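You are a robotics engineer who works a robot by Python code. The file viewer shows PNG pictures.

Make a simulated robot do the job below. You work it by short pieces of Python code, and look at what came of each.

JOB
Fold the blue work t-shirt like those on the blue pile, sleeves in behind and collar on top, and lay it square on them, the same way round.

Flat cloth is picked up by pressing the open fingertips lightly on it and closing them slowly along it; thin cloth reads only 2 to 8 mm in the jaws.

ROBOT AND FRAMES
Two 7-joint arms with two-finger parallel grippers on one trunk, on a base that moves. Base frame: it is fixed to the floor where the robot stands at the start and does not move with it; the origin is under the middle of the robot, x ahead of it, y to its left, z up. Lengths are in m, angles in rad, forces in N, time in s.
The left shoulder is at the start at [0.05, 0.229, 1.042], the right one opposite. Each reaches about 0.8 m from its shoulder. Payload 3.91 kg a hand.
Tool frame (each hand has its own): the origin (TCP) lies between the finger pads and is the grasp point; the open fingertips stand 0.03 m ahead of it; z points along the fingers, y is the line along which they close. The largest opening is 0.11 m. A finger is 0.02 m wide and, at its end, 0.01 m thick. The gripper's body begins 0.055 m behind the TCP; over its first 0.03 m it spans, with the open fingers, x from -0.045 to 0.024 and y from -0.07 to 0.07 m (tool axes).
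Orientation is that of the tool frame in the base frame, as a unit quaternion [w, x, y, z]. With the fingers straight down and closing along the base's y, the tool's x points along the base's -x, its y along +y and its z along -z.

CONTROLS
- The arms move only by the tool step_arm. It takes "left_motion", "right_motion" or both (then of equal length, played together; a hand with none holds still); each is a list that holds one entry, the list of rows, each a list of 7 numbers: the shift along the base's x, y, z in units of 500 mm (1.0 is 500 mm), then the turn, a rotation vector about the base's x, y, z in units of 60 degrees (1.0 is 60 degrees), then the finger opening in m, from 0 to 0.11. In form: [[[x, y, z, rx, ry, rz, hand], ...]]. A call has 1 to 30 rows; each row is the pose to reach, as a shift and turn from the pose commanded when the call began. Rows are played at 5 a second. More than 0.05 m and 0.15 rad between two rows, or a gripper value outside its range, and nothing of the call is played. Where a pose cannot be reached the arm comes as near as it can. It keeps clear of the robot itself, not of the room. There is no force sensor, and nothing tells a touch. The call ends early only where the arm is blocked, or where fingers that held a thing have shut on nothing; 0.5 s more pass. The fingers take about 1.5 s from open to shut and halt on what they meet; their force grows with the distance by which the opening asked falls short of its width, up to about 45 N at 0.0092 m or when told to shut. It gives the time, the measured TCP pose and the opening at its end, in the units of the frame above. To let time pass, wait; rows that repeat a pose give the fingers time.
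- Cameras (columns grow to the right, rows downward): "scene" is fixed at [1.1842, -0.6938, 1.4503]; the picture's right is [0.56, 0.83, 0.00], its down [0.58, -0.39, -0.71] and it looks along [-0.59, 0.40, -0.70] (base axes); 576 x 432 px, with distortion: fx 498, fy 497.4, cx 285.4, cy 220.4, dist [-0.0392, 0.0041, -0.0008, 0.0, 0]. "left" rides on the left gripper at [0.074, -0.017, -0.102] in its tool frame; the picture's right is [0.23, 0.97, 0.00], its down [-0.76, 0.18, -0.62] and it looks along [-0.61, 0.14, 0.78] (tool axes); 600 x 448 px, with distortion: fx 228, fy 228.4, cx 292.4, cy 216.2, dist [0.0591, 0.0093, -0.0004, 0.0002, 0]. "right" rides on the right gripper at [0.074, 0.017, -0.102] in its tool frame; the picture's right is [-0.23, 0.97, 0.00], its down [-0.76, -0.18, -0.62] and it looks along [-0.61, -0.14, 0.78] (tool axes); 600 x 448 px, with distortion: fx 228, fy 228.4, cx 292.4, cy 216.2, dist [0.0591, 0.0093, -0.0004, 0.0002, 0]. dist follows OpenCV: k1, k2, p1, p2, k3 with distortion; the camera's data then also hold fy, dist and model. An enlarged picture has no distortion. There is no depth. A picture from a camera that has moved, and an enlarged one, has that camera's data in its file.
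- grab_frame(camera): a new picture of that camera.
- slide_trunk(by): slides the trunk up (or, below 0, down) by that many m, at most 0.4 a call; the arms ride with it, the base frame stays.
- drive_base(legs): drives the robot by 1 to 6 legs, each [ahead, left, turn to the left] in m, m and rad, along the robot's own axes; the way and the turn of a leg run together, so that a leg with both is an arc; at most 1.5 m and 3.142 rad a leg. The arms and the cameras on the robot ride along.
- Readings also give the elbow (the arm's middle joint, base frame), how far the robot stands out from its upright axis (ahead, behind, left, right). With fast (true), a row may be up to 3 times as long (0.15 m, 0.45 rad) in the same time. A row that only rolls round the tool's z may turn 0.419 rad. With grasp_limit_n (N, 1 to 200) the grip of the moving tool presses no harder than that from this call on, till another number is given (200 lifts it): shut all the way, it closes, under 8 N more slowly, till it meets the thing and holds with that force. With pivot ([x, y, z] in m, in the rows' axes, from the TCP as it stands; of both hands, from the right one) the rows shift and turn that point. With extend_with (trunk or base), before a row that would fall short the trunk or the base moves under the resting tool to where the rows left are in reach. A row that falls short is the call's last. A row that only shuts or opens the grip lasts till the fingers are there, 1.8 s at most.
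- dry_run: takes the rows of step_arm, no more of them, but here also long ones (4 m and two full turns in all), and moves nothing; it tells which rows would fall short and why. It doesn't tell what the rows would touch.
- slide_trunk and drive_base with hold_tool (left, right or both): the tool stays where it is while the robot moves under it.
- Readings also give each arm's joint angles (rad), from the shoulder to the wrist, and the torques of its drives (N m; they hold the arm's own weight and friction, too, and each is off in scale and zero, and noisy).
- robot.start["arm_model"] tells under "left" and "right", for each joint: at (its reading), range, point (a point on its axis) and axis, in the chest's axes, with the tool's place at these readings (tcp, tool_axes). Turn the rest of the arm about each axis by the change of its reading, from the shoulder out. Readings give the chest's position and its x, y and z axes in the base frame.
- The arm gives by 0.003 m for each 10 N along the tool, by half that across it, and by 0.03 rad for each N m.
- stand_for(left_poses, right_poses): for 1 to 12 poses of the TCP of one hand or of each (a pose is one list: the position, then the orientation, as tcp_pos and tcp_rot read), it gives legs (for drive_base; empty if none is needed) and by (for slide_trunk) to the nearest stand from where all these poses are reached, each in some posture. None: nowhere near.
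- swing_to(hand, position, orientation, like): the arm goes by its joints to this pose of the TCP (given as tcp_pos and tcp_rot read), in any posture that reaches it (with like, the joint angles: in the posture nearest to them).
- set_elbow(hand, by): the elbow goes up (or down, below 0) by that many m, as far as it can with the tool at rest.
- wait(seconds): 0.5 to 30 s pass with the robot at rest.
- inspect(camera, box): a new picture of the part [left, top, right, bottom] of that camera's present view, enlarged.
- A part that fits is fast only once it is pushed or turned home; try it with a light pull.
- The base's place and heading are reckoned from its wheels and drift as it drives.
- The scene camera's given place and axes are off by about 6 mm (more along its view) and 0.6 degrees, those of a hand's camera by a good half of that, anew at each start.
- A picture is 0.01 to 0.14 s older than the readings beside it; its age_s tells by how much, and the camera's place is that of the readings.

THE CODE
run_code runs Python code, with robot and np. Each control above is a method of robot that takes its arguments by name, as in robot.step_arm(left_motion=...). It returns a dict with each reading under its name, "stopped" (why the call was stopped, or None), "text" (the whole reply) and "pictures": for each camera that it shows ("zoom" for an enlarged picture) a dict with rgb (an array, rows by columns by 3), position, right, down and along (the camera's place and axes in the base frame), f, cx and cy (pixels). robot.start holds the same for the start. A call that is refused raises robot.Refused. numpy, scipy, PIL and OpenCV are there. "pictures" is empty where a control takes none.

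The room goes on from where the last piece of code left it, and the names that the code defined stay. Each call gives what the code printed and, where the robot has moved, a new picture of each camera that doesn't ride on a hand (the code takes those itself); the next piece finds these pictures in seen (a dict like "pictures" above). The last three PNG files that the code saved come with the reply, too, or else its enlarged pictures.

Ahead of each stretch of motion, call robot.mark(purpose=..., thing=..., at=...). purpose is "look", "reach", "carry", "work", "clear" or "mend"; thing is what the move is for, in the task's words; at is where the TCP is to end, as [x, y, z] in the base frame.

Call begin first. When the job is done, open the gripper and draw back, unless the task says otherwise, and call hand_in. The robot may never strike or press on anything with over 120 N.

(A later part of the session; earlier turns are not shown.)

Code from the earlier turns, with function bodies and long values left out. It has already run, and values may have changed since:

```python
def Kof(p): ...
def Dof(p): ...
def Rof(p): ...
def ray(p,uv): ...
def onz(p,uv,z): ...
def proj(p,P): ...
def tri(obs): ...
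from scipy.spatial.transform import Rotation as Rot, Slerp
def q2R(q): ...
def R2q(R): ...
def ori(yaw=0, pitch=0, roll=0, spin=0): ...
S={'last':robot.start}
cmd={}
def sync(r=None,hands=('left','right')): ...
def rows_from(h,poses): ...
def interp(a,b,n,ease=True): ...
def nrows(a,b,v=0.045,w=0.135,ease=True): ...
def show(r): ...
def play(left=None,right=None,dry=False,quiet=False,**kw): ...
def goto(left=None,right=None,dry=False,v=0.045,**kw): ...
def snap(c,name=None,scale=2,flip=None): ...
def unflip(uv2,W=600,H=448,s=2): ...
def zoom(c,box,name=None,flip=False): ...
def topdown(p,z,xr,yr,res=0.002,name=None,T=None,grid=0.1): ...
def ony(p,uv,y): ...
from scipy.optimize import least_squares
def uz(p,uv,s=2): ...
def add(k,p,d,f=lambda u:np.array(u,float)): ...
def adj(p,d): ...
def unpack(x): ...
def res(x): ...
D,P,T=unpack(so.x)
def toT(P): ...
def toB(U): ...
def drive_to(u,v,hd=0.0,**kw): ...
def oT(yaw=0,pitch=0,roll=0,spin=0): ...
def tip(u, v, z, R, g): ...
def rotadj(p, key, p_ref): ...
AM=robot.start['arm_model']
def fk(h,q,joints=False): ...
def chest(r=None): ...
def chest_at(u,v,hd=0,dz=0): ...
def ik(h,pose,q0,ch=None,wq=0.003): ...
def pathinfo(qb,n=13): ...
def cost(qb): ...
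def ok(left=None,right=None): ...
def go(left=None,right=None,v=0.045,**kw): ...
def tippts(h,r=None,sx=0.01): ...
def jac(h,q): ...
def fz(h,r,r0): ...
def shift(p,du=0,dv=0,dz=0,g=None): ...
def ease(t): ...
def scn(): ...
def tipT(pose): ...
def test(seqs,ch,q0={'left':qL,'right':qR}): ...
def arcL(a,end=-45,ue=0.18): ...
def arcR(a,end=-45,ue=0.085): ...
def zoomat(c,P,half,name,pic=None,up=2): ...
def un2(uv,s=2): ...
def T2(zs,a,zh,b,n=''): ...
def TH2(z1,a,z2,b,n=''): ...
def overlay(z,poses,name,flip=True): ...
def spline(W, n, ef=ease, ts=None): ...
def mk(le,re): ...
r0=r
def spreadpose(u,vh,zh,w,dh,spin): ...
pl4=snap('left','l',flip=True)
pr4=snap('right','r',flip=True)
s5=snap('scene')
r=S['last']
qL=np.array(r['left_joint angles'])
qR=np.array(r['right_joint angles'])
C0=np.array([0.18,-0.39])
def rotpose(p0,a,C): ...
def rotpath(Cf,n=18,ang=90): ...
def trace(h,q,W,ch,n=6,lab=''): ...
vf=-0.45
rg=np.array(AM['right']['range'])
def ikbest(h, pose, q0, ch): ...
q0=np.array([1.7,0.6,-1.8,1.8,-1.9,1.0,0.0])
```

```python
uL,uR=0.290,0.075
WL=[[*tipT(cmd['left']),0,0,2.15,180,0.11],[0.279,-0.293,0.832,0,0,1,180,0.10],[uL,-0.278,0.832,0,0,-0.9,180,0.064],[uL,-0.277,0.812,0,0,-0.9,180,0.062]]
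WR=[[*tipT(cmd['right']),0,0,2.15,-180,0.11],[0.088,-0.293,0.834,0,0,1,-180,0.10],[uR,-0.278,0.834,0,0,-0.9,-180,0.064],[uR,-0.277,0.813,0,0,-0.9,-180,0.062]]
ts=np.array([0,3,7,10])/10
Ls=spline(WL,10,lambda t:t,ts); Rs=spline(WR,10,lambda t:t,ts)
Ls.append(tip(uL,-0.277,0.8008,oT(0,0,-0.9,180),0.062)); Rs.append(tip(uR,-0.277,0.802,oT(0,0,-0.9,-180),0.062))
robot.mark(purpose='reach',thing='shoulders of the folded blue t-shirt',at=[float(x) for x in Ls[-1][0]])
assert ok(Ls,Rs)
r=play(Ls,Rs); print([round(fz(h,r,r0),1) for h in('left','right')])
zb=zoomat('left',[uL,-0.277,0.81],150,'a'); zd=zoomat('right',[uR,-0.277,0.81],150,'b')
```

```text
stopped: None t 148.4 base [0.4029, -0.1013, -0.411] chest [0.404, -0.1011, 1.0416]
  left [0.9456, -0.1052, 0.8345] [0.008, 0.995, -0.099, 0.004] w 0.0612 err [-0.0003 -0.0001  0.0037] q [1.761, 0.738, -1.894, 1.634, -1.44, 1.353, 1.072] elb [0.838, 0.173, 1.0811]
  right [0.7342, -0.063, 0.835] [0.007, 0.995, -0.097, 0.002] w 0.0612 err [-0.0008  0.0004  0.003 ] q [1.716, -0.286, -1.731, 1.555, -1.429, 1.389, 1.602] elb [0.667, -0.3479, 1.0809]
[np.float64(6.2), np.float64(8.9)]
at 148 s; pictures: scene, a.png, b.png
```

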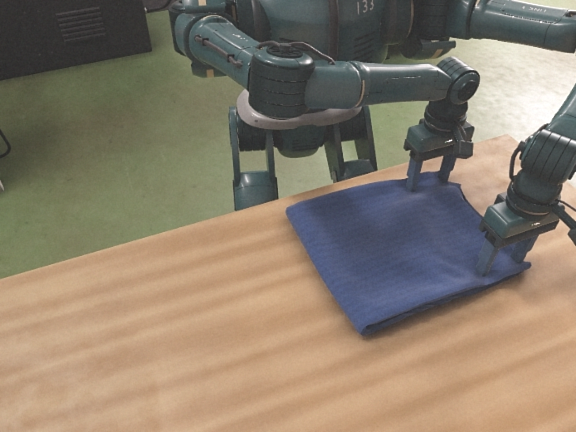

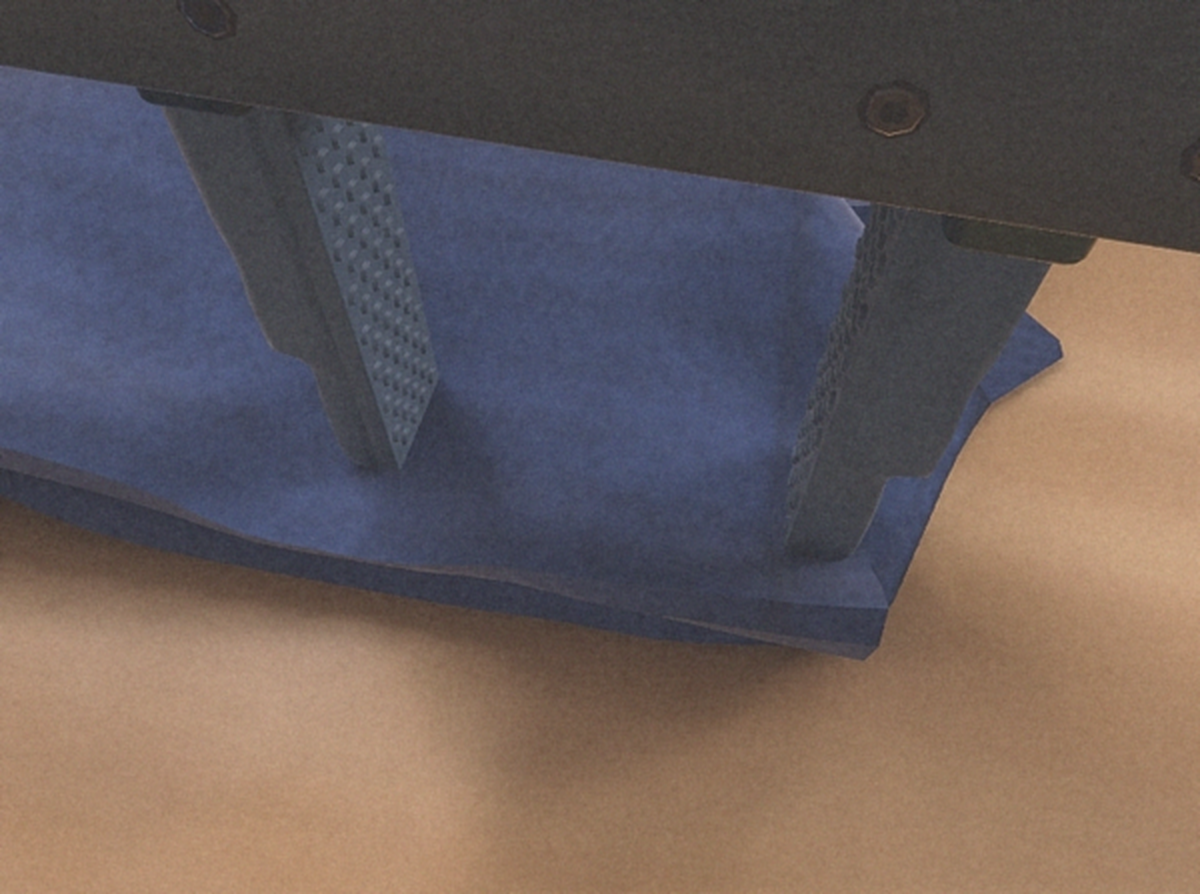

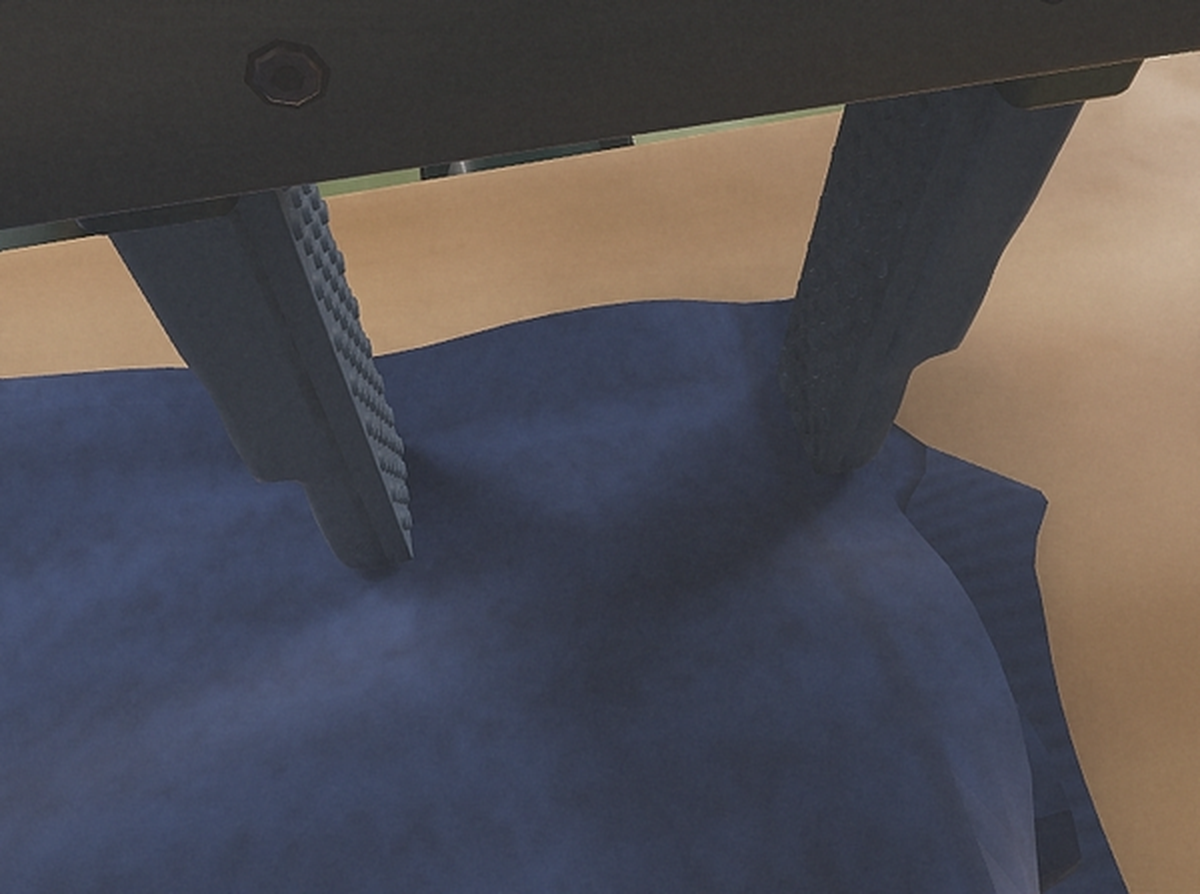

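```python
ws=list(np.linspace(0.062,0.018,10)[1:])+[0.009,0.0]
sh=[-(0.062-max(w,0.016))/2-0.0003*(w<0.01)-0.0003*(w==0) for w in ws]
Ls=[shift(cmd['left'],dv=s_,g=w) for w,s_ in zip(ws,sh)]; Rs=[shift(cmd['right'],dv=s_,g=w) for w,s_ in zip(ws,sh)]
r=play(Ls,Rs); print([round(fz(h,r,r0),1) for h in('left','right')],tipT(cmd['left']),tipT(cmd['right']))
zb=zoomat('left',[uL,-0.30,0.815],130,'a'); zd=zoomat('right',[uR,-0.30,0.815],130,'b'); za=zoomat('scene',[0.18,-0.36,0.81],130,'s')
```

```text
stopped: None t 151.1 base [0.4029, -0.1013, -0.411] chest [0.4039, -0.1008, 1.0413]
  left [0.9417, -0.1273, 0.8355] [0.005, 0.995, -0.097, 0.0] w 0.0086 err [0.0004 0.001  0.0047] q [1.751, 0.67, -1.88, 1.593, -1.428, 1.365, 1.1] elb [0.8428, 0.1519, 1.0809]
  right [0.7303, -0.0843, 0.8355] [0.007, 0.995, -0.099, 0.0] w 0.0106 err [-0.0001  0.0023  0.0035] q [1.721, -0.216, -1.735, 1.628, -1.433, 1.382, 1.611] elb [0.6651, -0.3691, 1.0829]
[np.float64(8.6), np.float64(10.6)] [ 0.29   -0.3006  0.8008] [ 0.075  -0.3006  0.802 ]
at 151 s; pictures: scene, a.png, b.png, s.png
```

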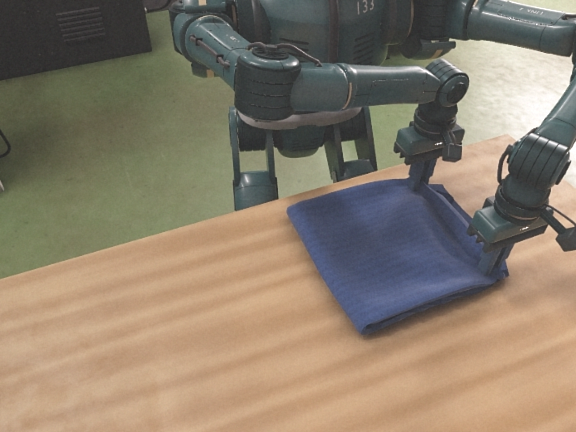

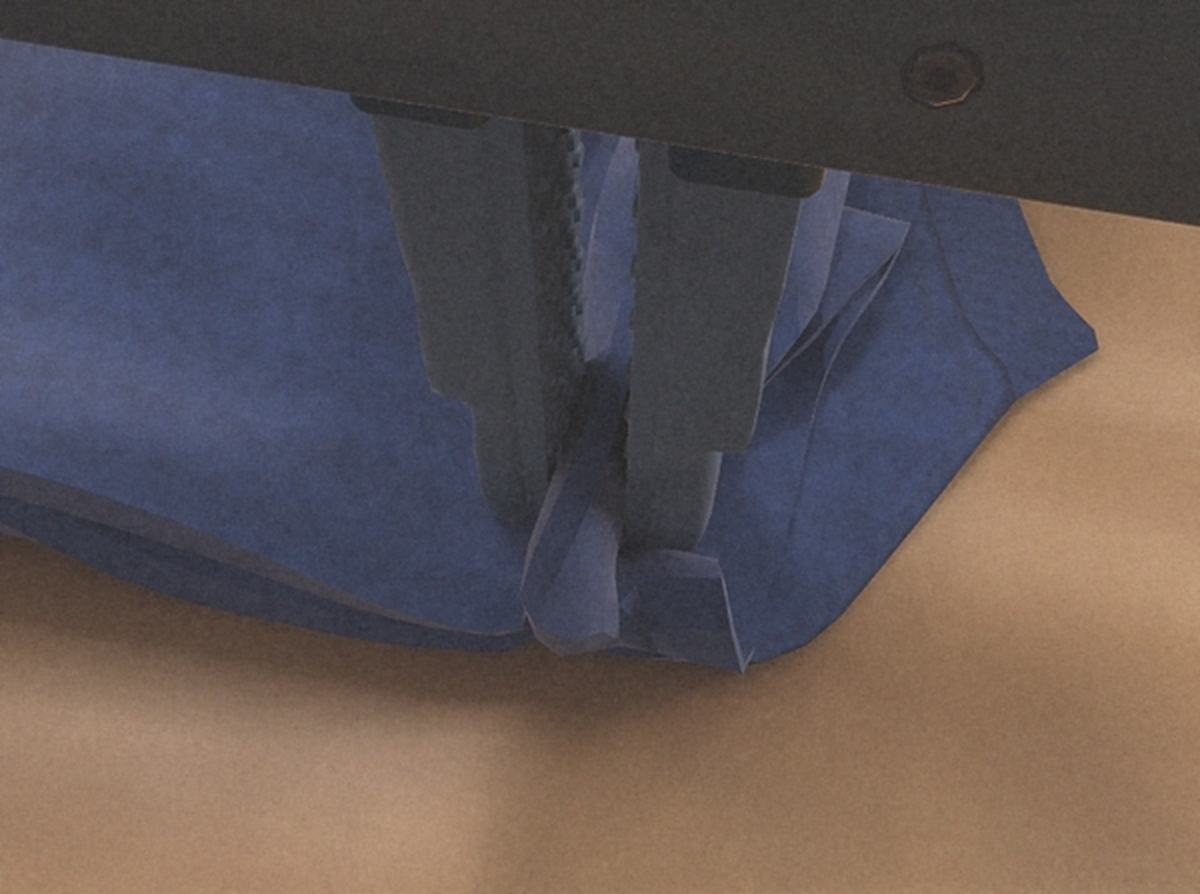

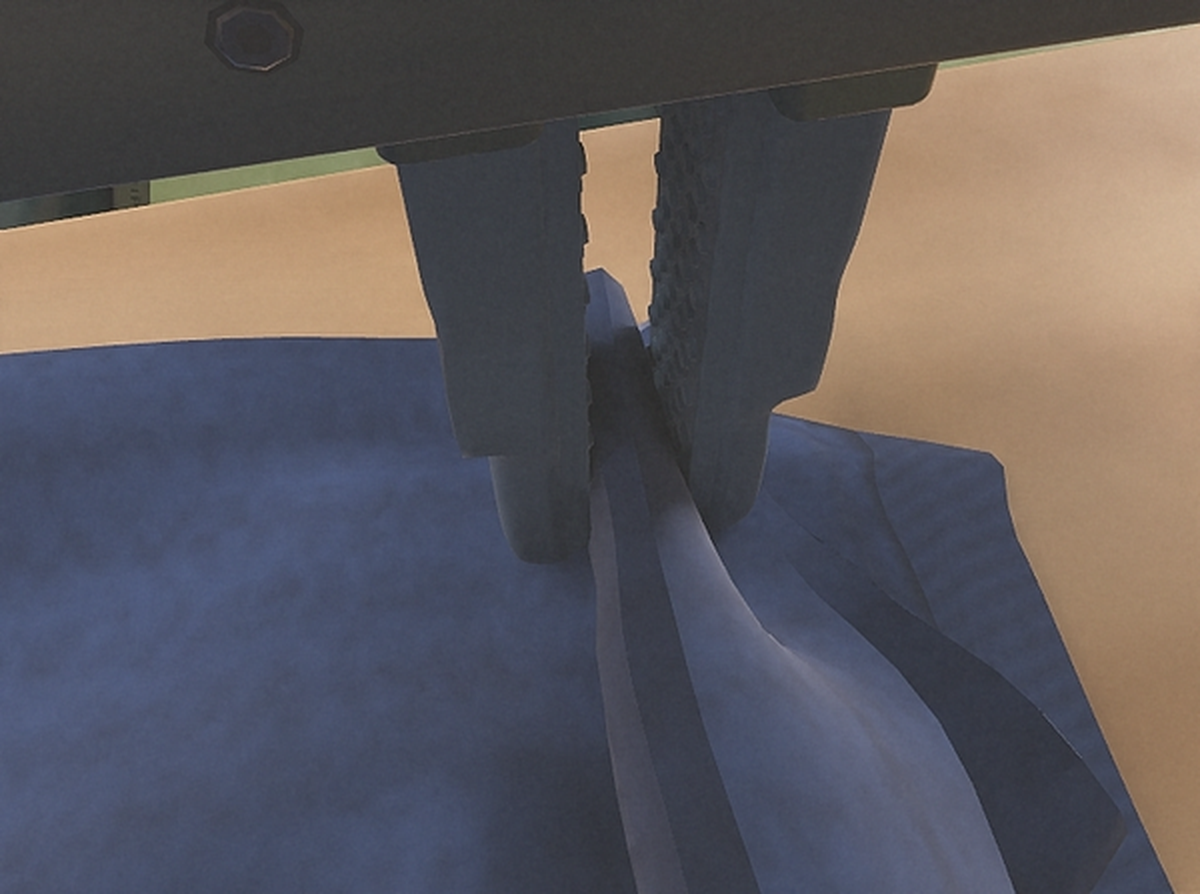

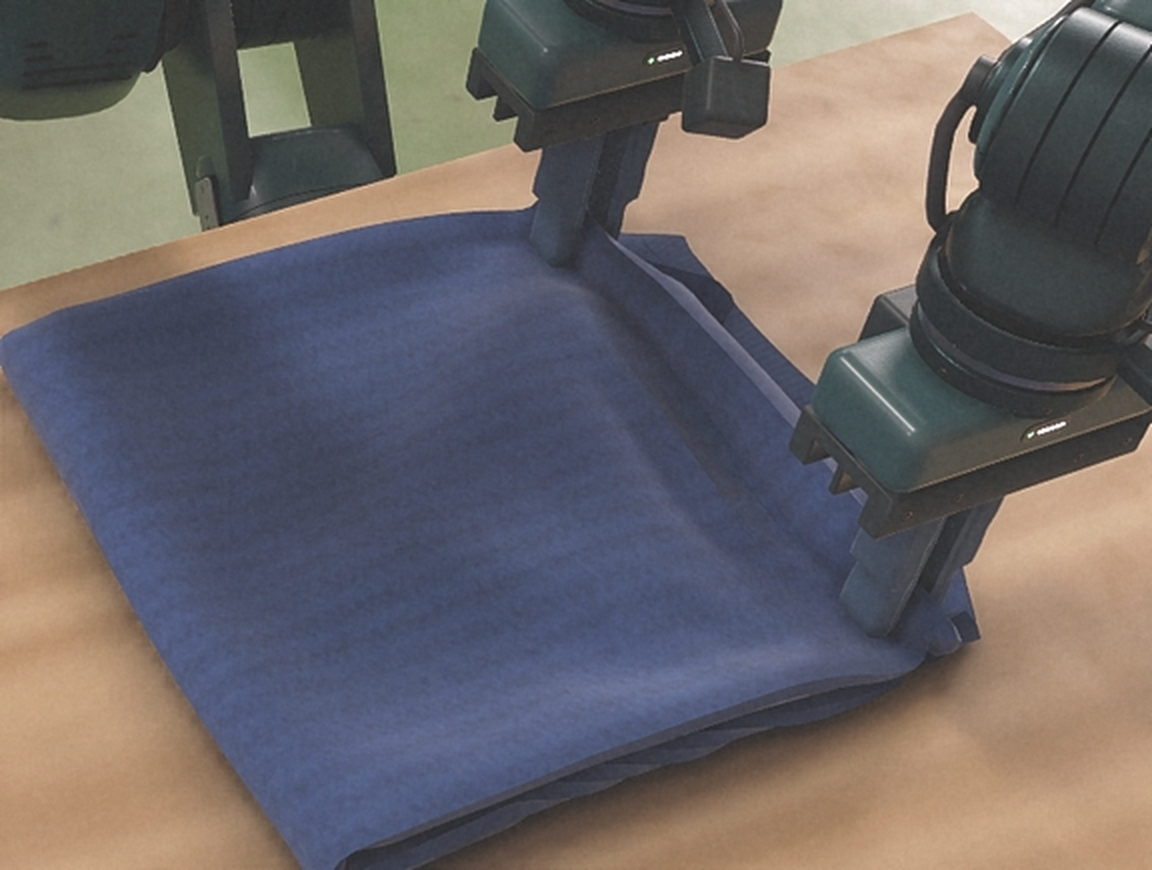

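```python
robot.mark(purpose='mend',thing='blue t-shirt: spread the failed pinch flat again',at=[float(x) for x in tip(uL,-0.274,0.802,oT(180),0.07)[0]])
ws=np.linspace(0.010,0.070,10)[1:]
Ls=[tip(uL,-0.3055+w/2,0.802,oT(0,0,-0.9,180),w) for w in ws]; Rs=[tip(uR,-0.3055+w/2,0.8032,oT(0,0,-0.9,-180),w) for w in ws]
r=play(Ls,Rs); print([round(fz(h,r,r0),1) for h in('left','right')])
zb=zoomat('left',[uL,-0.277,0.81],150,'a'); zd=zoomat('right',[uR,-0.277,0.81],150,'b'); za=zoomat('scene',[0.18,-0.36,0.81],130,'s')
```

```text
stopped: None t 153.3 base [0.4029, -0.1013, -0.411] chest [0.4043, -0.1013, 1.0412]
  left [0.9468, -0.0996, 0.8339] [0.013, 0.995, -0.098, 0.002] w 0.0703 err [-0.0003 -0.0008  0.0019] q [1.754, 0.761, -1.883, 1.641, -1.443, 1.354, 1.059] elb [0.8371, 0.179, 1.0779]
  right [0.7359, -0.0576, 0.8349] [0.013, 0.995, -0.098, -0.001] w 0.0696 err [-0.0003 -0.0006  0.0017] q [1.714, -0.314, -1.73, 1.52, -1.419, 1.401, 1.595] elb [0.668, -0.3399, 1.0799]
[np.float64(4.8), np.float64(4.8)]
at 153 s; pictures: scene, a.png, b.png, s.png
```

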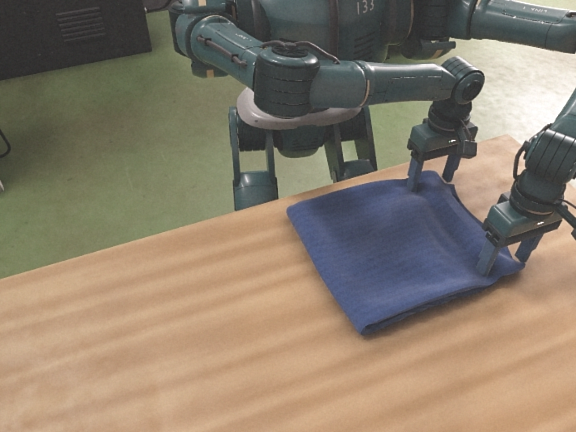

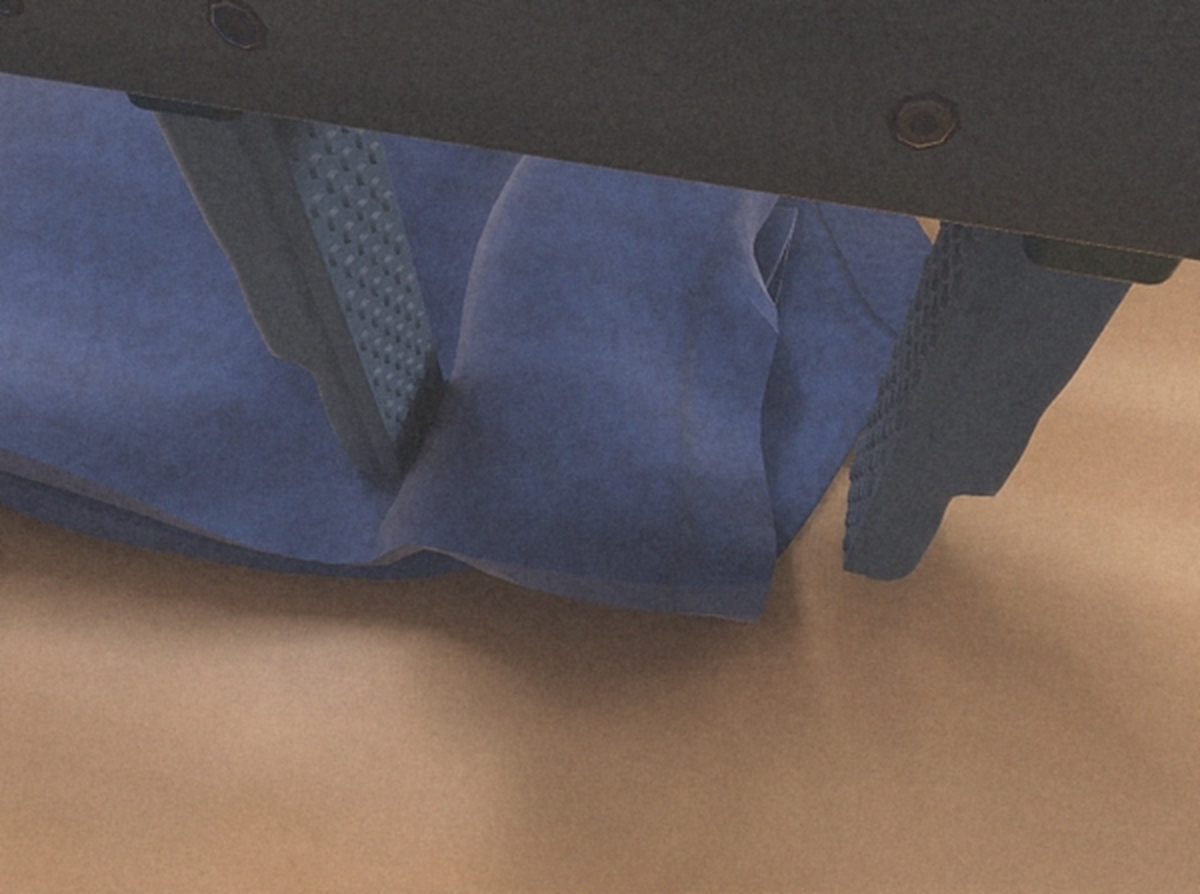

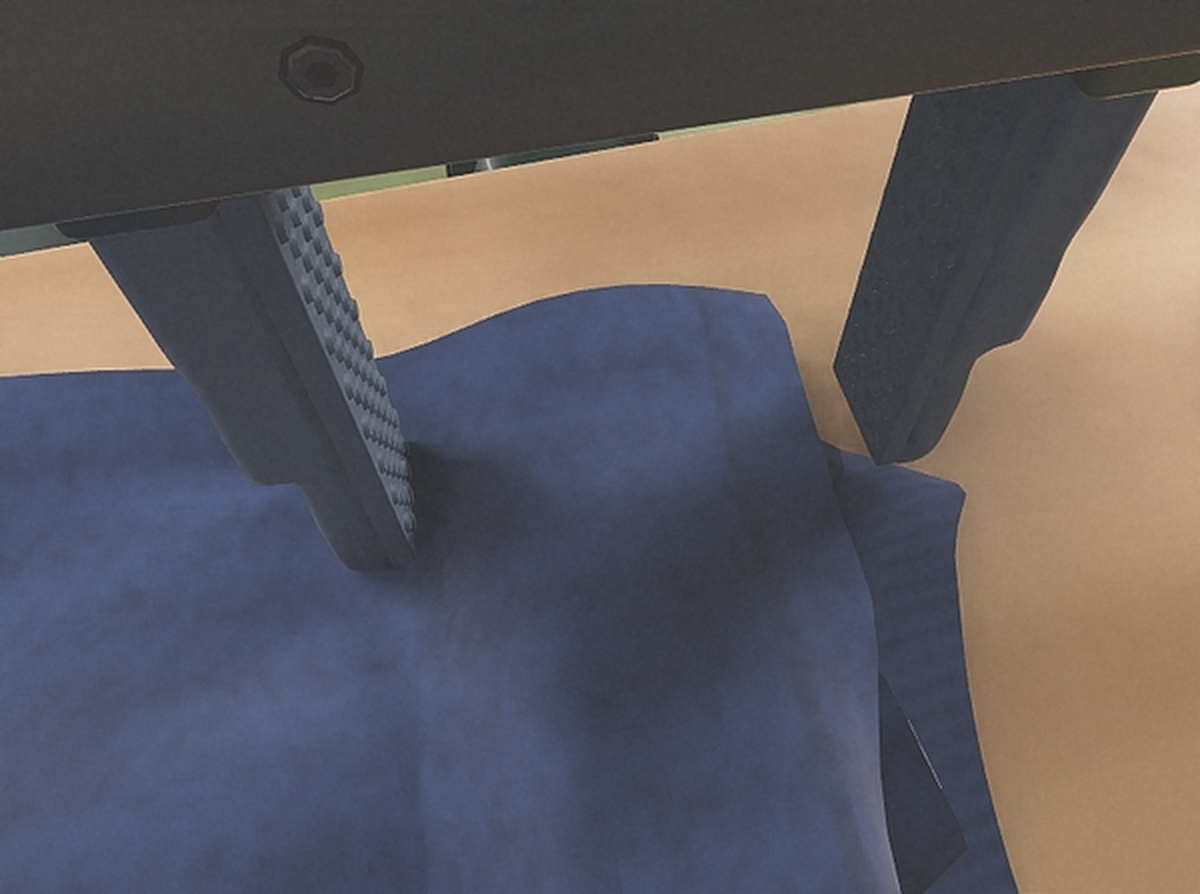

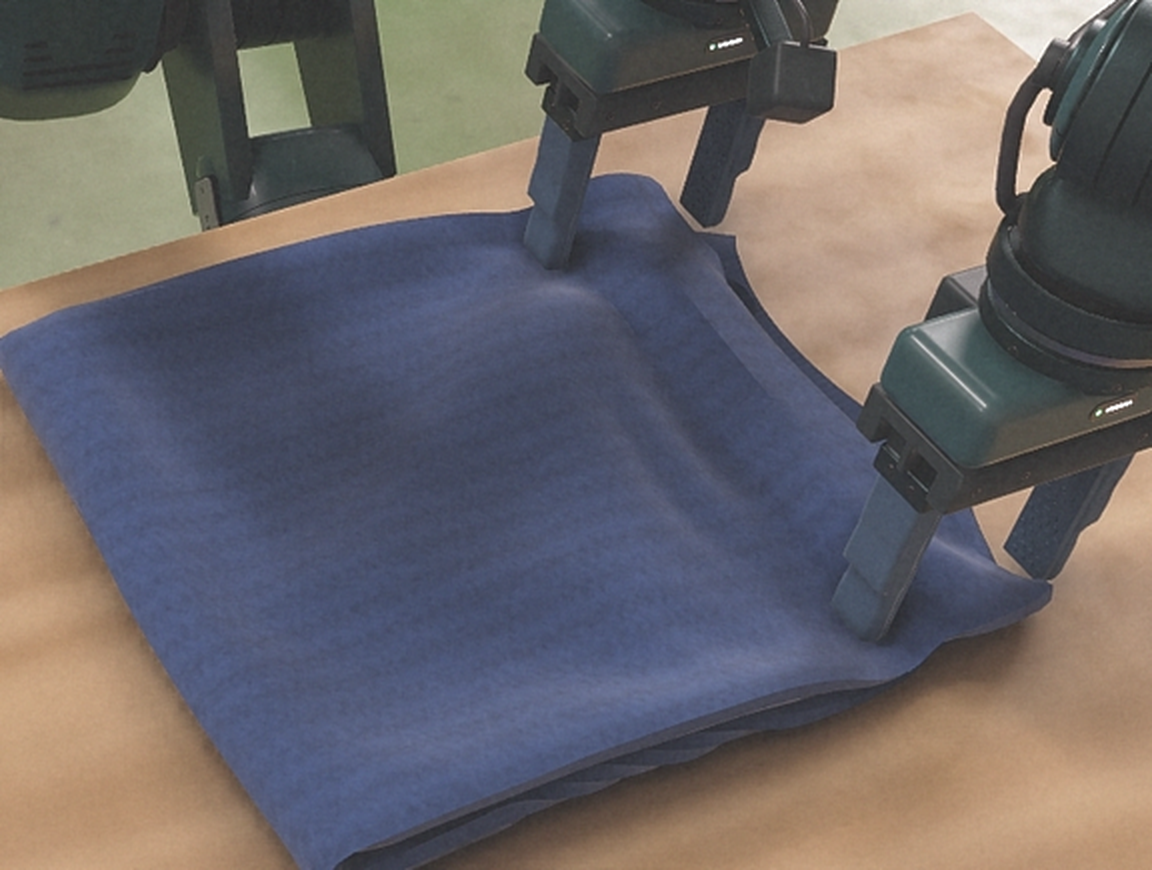

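```python
WL=[[*tipT(cmd['left']),0,0,-0.9,180,0.07],[0.288,-0.278,0.845,0,0,0,180,0.08],[0.283,-0.34,0.86,0,0,0,180,0.10],[0.280,-0.395,0.85,0,0,0,180,0.11]]
WR=[[*tipT(cmd['right']),0,0,-0.9,-180,0.07],[0.075,-0.278,0.845,0,0,0,-180,0.08],[0.074,-0.34,0.86,0,0,0,-180,0.10],[0.074,-0.395,0.85,0,0,0,-180,0.11]]
Ls=spline(WL,8); Rs=spline(WR,8)
robot.mark(purpose='reach',thing='middle of the folded blue t-shirt',at=[float(x) for x in tip(0.28,-0.395,0.805,oT(180),0.11)[0]])
assert ok(Ls,Rs)
r=play(Ls,Rs)
za=zoomat('scene',[0.24,-0.33,0.81],90,'s'); pl4=snap('left','l',flip=True); pr4=snap('right','r',flip=True)
```

```text
stopped: None t 155.4 base [0.4029, -0.1013, -0.411] chest [0.4048, -0.1008, 1.0406]
  left [0.9127, -0.2197, 0.8808] [-0.002, 0.995, -0.097, 0.002] w 0.1085 err [-0.0004 -0.0003  0.0008] q [1.801, 0.405, -1.815, 1.449, -1.346, 1.45, 1.218] elb [0.8449, 0.071, 1.103]
  right [0.7105, -0.1786, 0.8803] [0.0, 0.995, -0.098, 0.001] w 0.1085 err [-0.0005  0.0008  0.0003] q [1.787, 0.119, -1.658, 1.916, -1.389, 1.44, 1.566] elb [0.6311, -0.467, 1.1051]
at 155 s; pictures: scene, s.png, l.png, r.png
```

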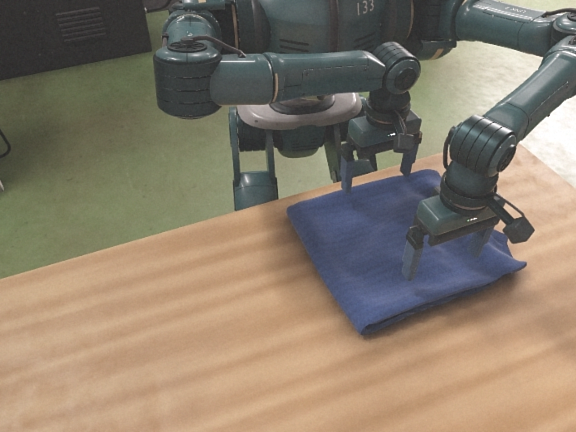

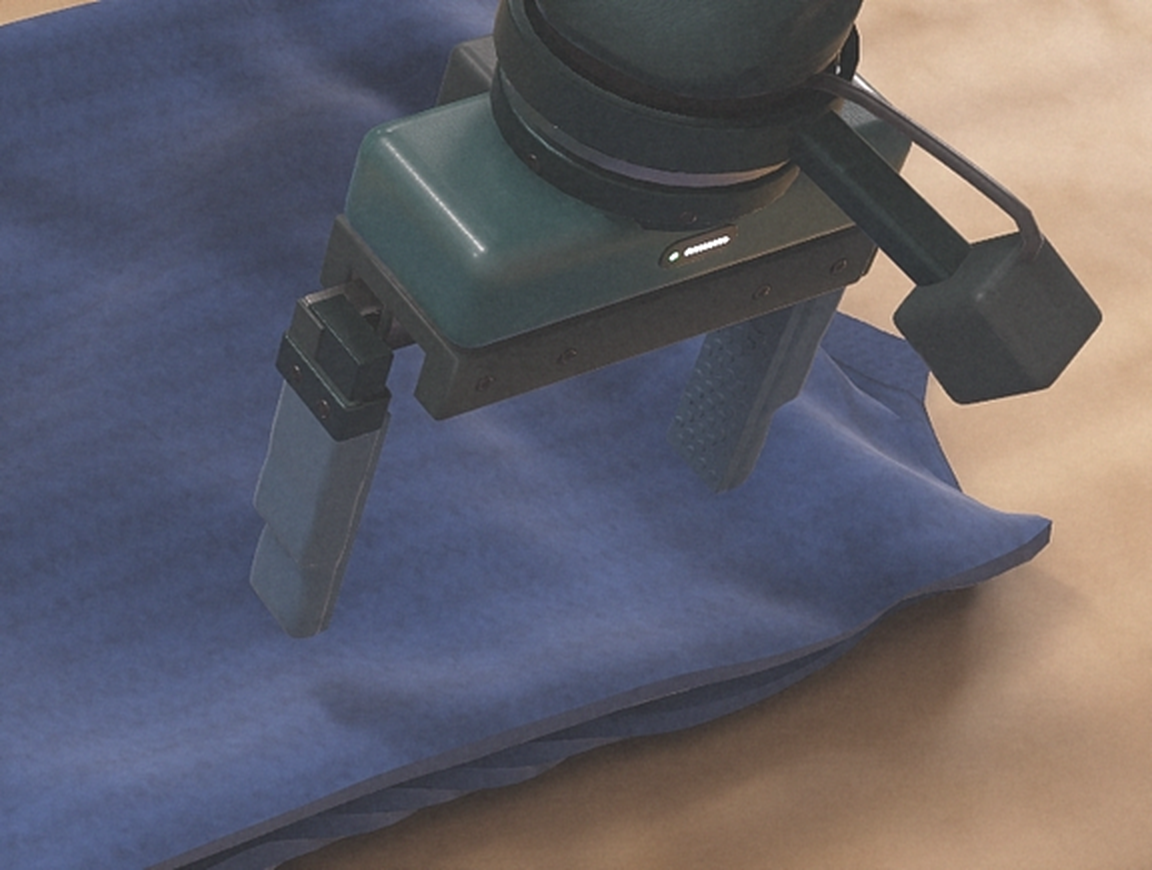

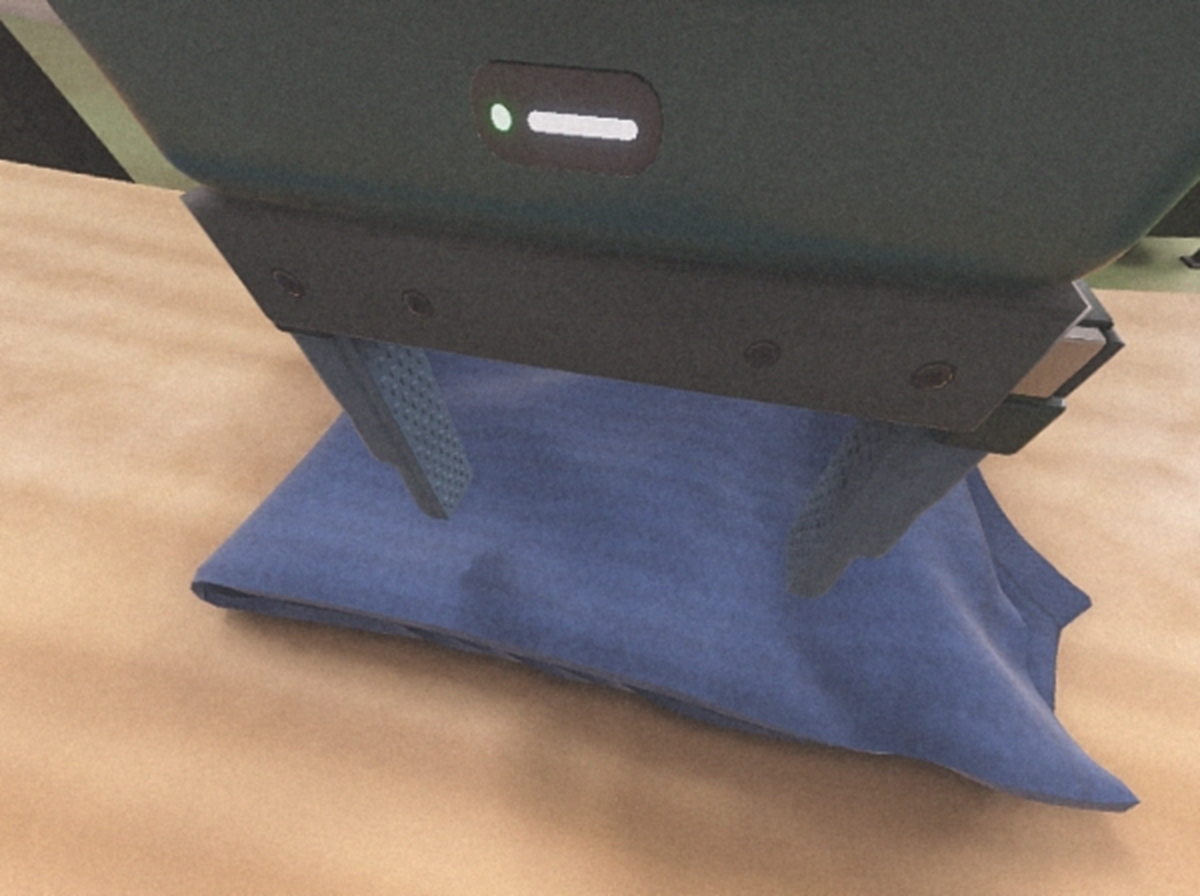

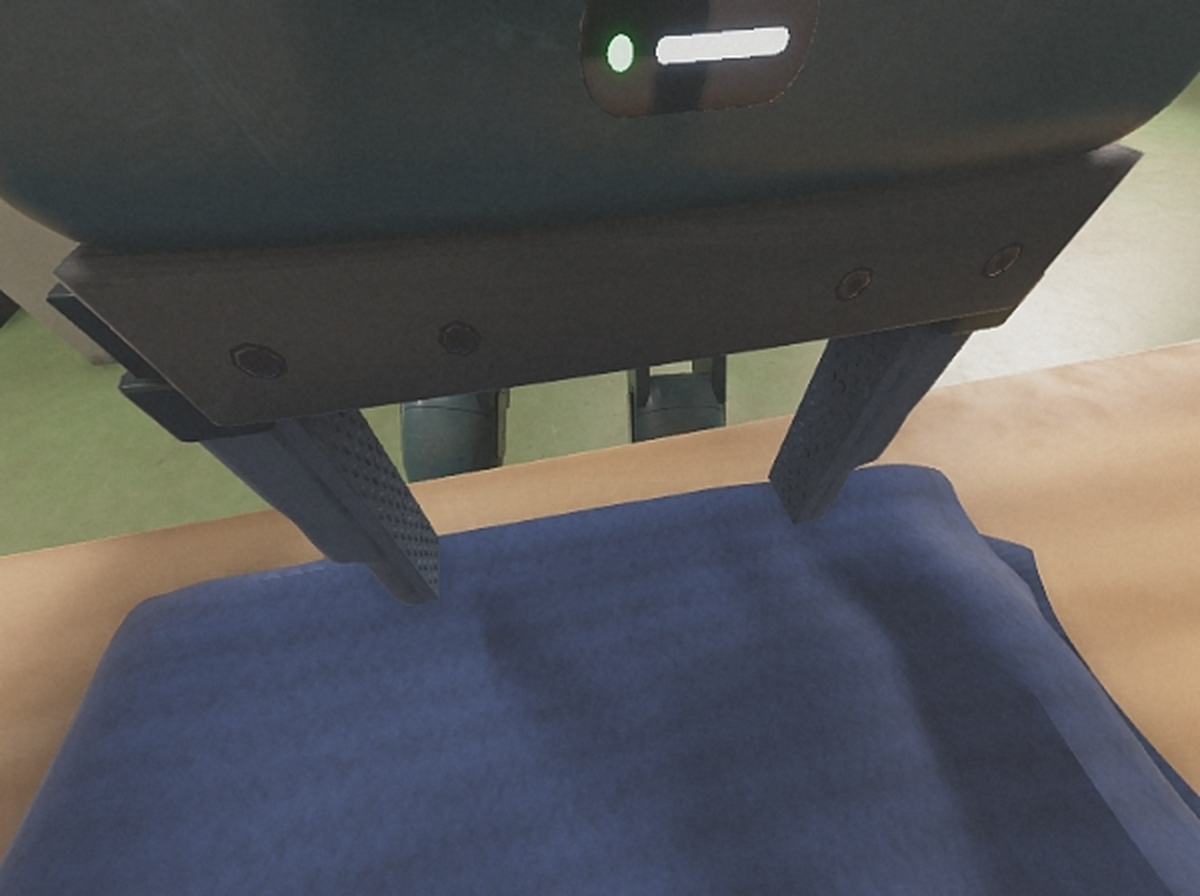

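```python
ps=snap('scene'); psa=adj(ps,D['s'])
z=zoomat('scene',[0.18,-0.39,0.80],110,'a_scene',pic=ps)
pl=snap('left','a_left',flip=True); pr=snap('right','a_right',flip=True)
```

```text
at 155 s; pictures: a_scene.png, a_left.png, a_right.png
```

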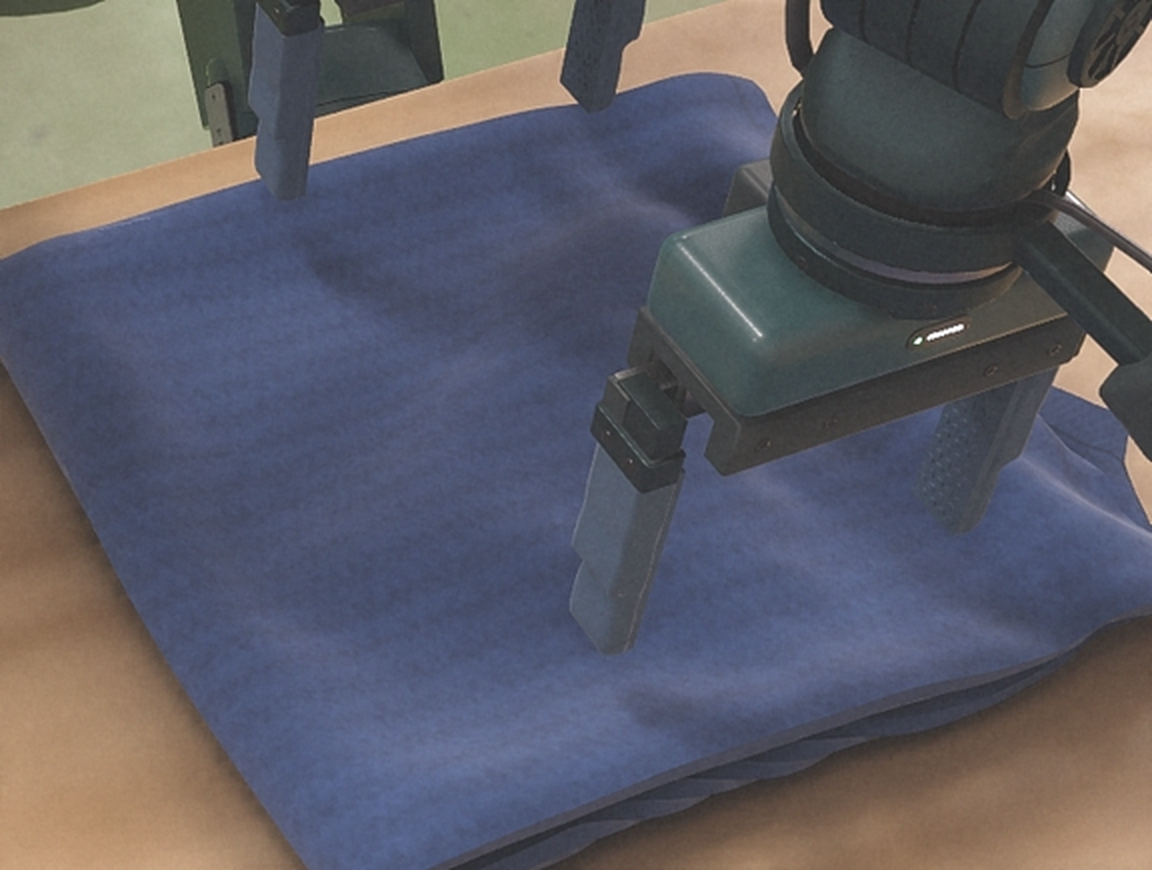

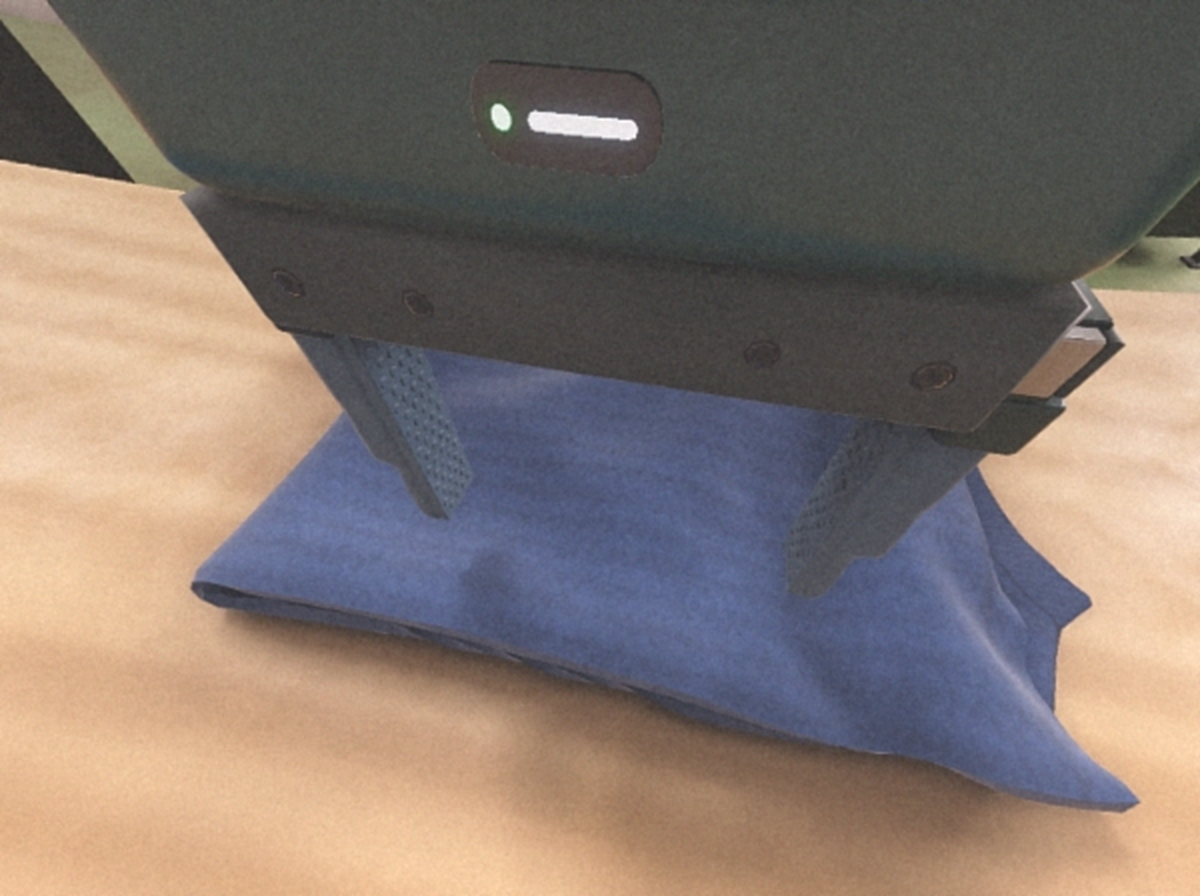

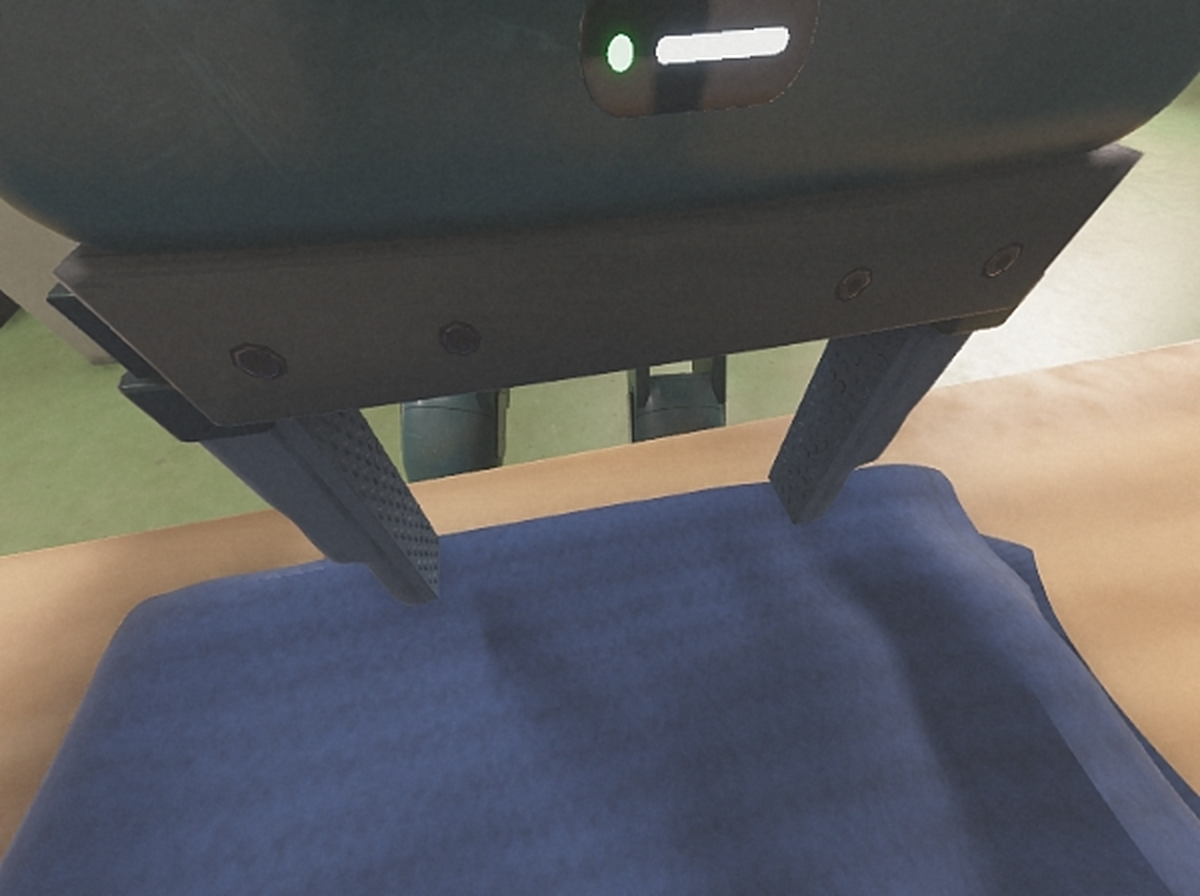

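```python
print(tipT(cmd['left']),tipT(cmd['right']))
robot.mark(purpose='reach',thing='folded blue work t-shirt (press on it to turn it)',at=[float(x) for x in toB([0.28,-0.395,0.836])])
r00=S['last']
r1=go(shift(cmd['left'],dz=-0.036),shift(cmd['right'],dz=-0.035),v=0.02)
print([round(fz(h,r1,r00),1) for h in ('left','right')])
r2=play(interp(cmd['left'],shift(cmd['left'],dz=-0.007),2),interp(cmd['right'],shift(cmd['right'],dz=-0.007),2))
print([round(fz(h,r2,r1),1) for h in ('left','right')])
for h in ('left','right'): print(h,tipT(cmd[h]).round(4),tipT((np.array(r2[h+'_tcp_pos']),q2R(r2[h+'_tcp_rot']),0)).round(4))
z=zoomat('scene',[0.18,-0.39,0.80],110,'a_scene')
pl=snap('left','a_left',flip=True); pr=snap('right','a_right',flip=True)
```

```text
[ 0.28  -0.395  0.85 ] [ 0.074 -0.395  0.85 ]
stopped: None t 156.4 base [0.4029, -0.1013, -0.411] chest [0.4048, -0.1009, 1.0397]
  left [0.9127, -0.2195, 0.8441] [-0.002, 0.995, -0.098, 0.002] w 0.1085 err [-0.0004 -0.0001  0.0001] q [1.761, 0.398, -1.868, 1.454, -1.372, 1.374, 1.223] elb [0.8481, 0.0691, 1.089]
  right [0.7104, -0.1792, 0.845] [0.001, 0.995, -0.098, 0.0] w 0.1085 err [-0.0006  0.0002  0.    ] q [1.733, 0.108, -1.723, 1.922, -1.464, 1.391, 1.578] elb [0.6359, -0.4651, 1.0869]
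[np.float64(1.1), np.float64(0.8)]
stopped: None t 157.1 base [0.4029, -0.1013, -0.411] chest [0.4046, -0.1009, 1.0398]
  left [0.9127, -0.2196, 0.8381] [-0.001, 0.995, -0.098, 0.003] w 0.1085 err [-0.0004 -0.0002  0.0011] q [1.749, 0.398, -1.873, 1.454, -1.381, 1.363, 1.227] elb [0.848, 0.068, 1.086]
  right [0.7103, -0.179, 0.839] [0.001, 0.995, -0.098, 0.001] w 0.1085 err [-0.0007  0.0004  0.001 ] q [1.723, 0.106, -1.735, 1.922, -1.478, 1.382, 1.581] elb [0.636, -0.465, 1.0841]
[np.float64(1.2), np.float64(0.6)]
left [ 0.28  -0.395  0.807] [ 0.2798 -0.3952  0.8081]
right [ 0.074 -0.395  0.808] [ 0.0733 -0.3948  0.809 ]
at 157 s; pictures: scene, a_scene.png, a_left.png, a_right.png
```

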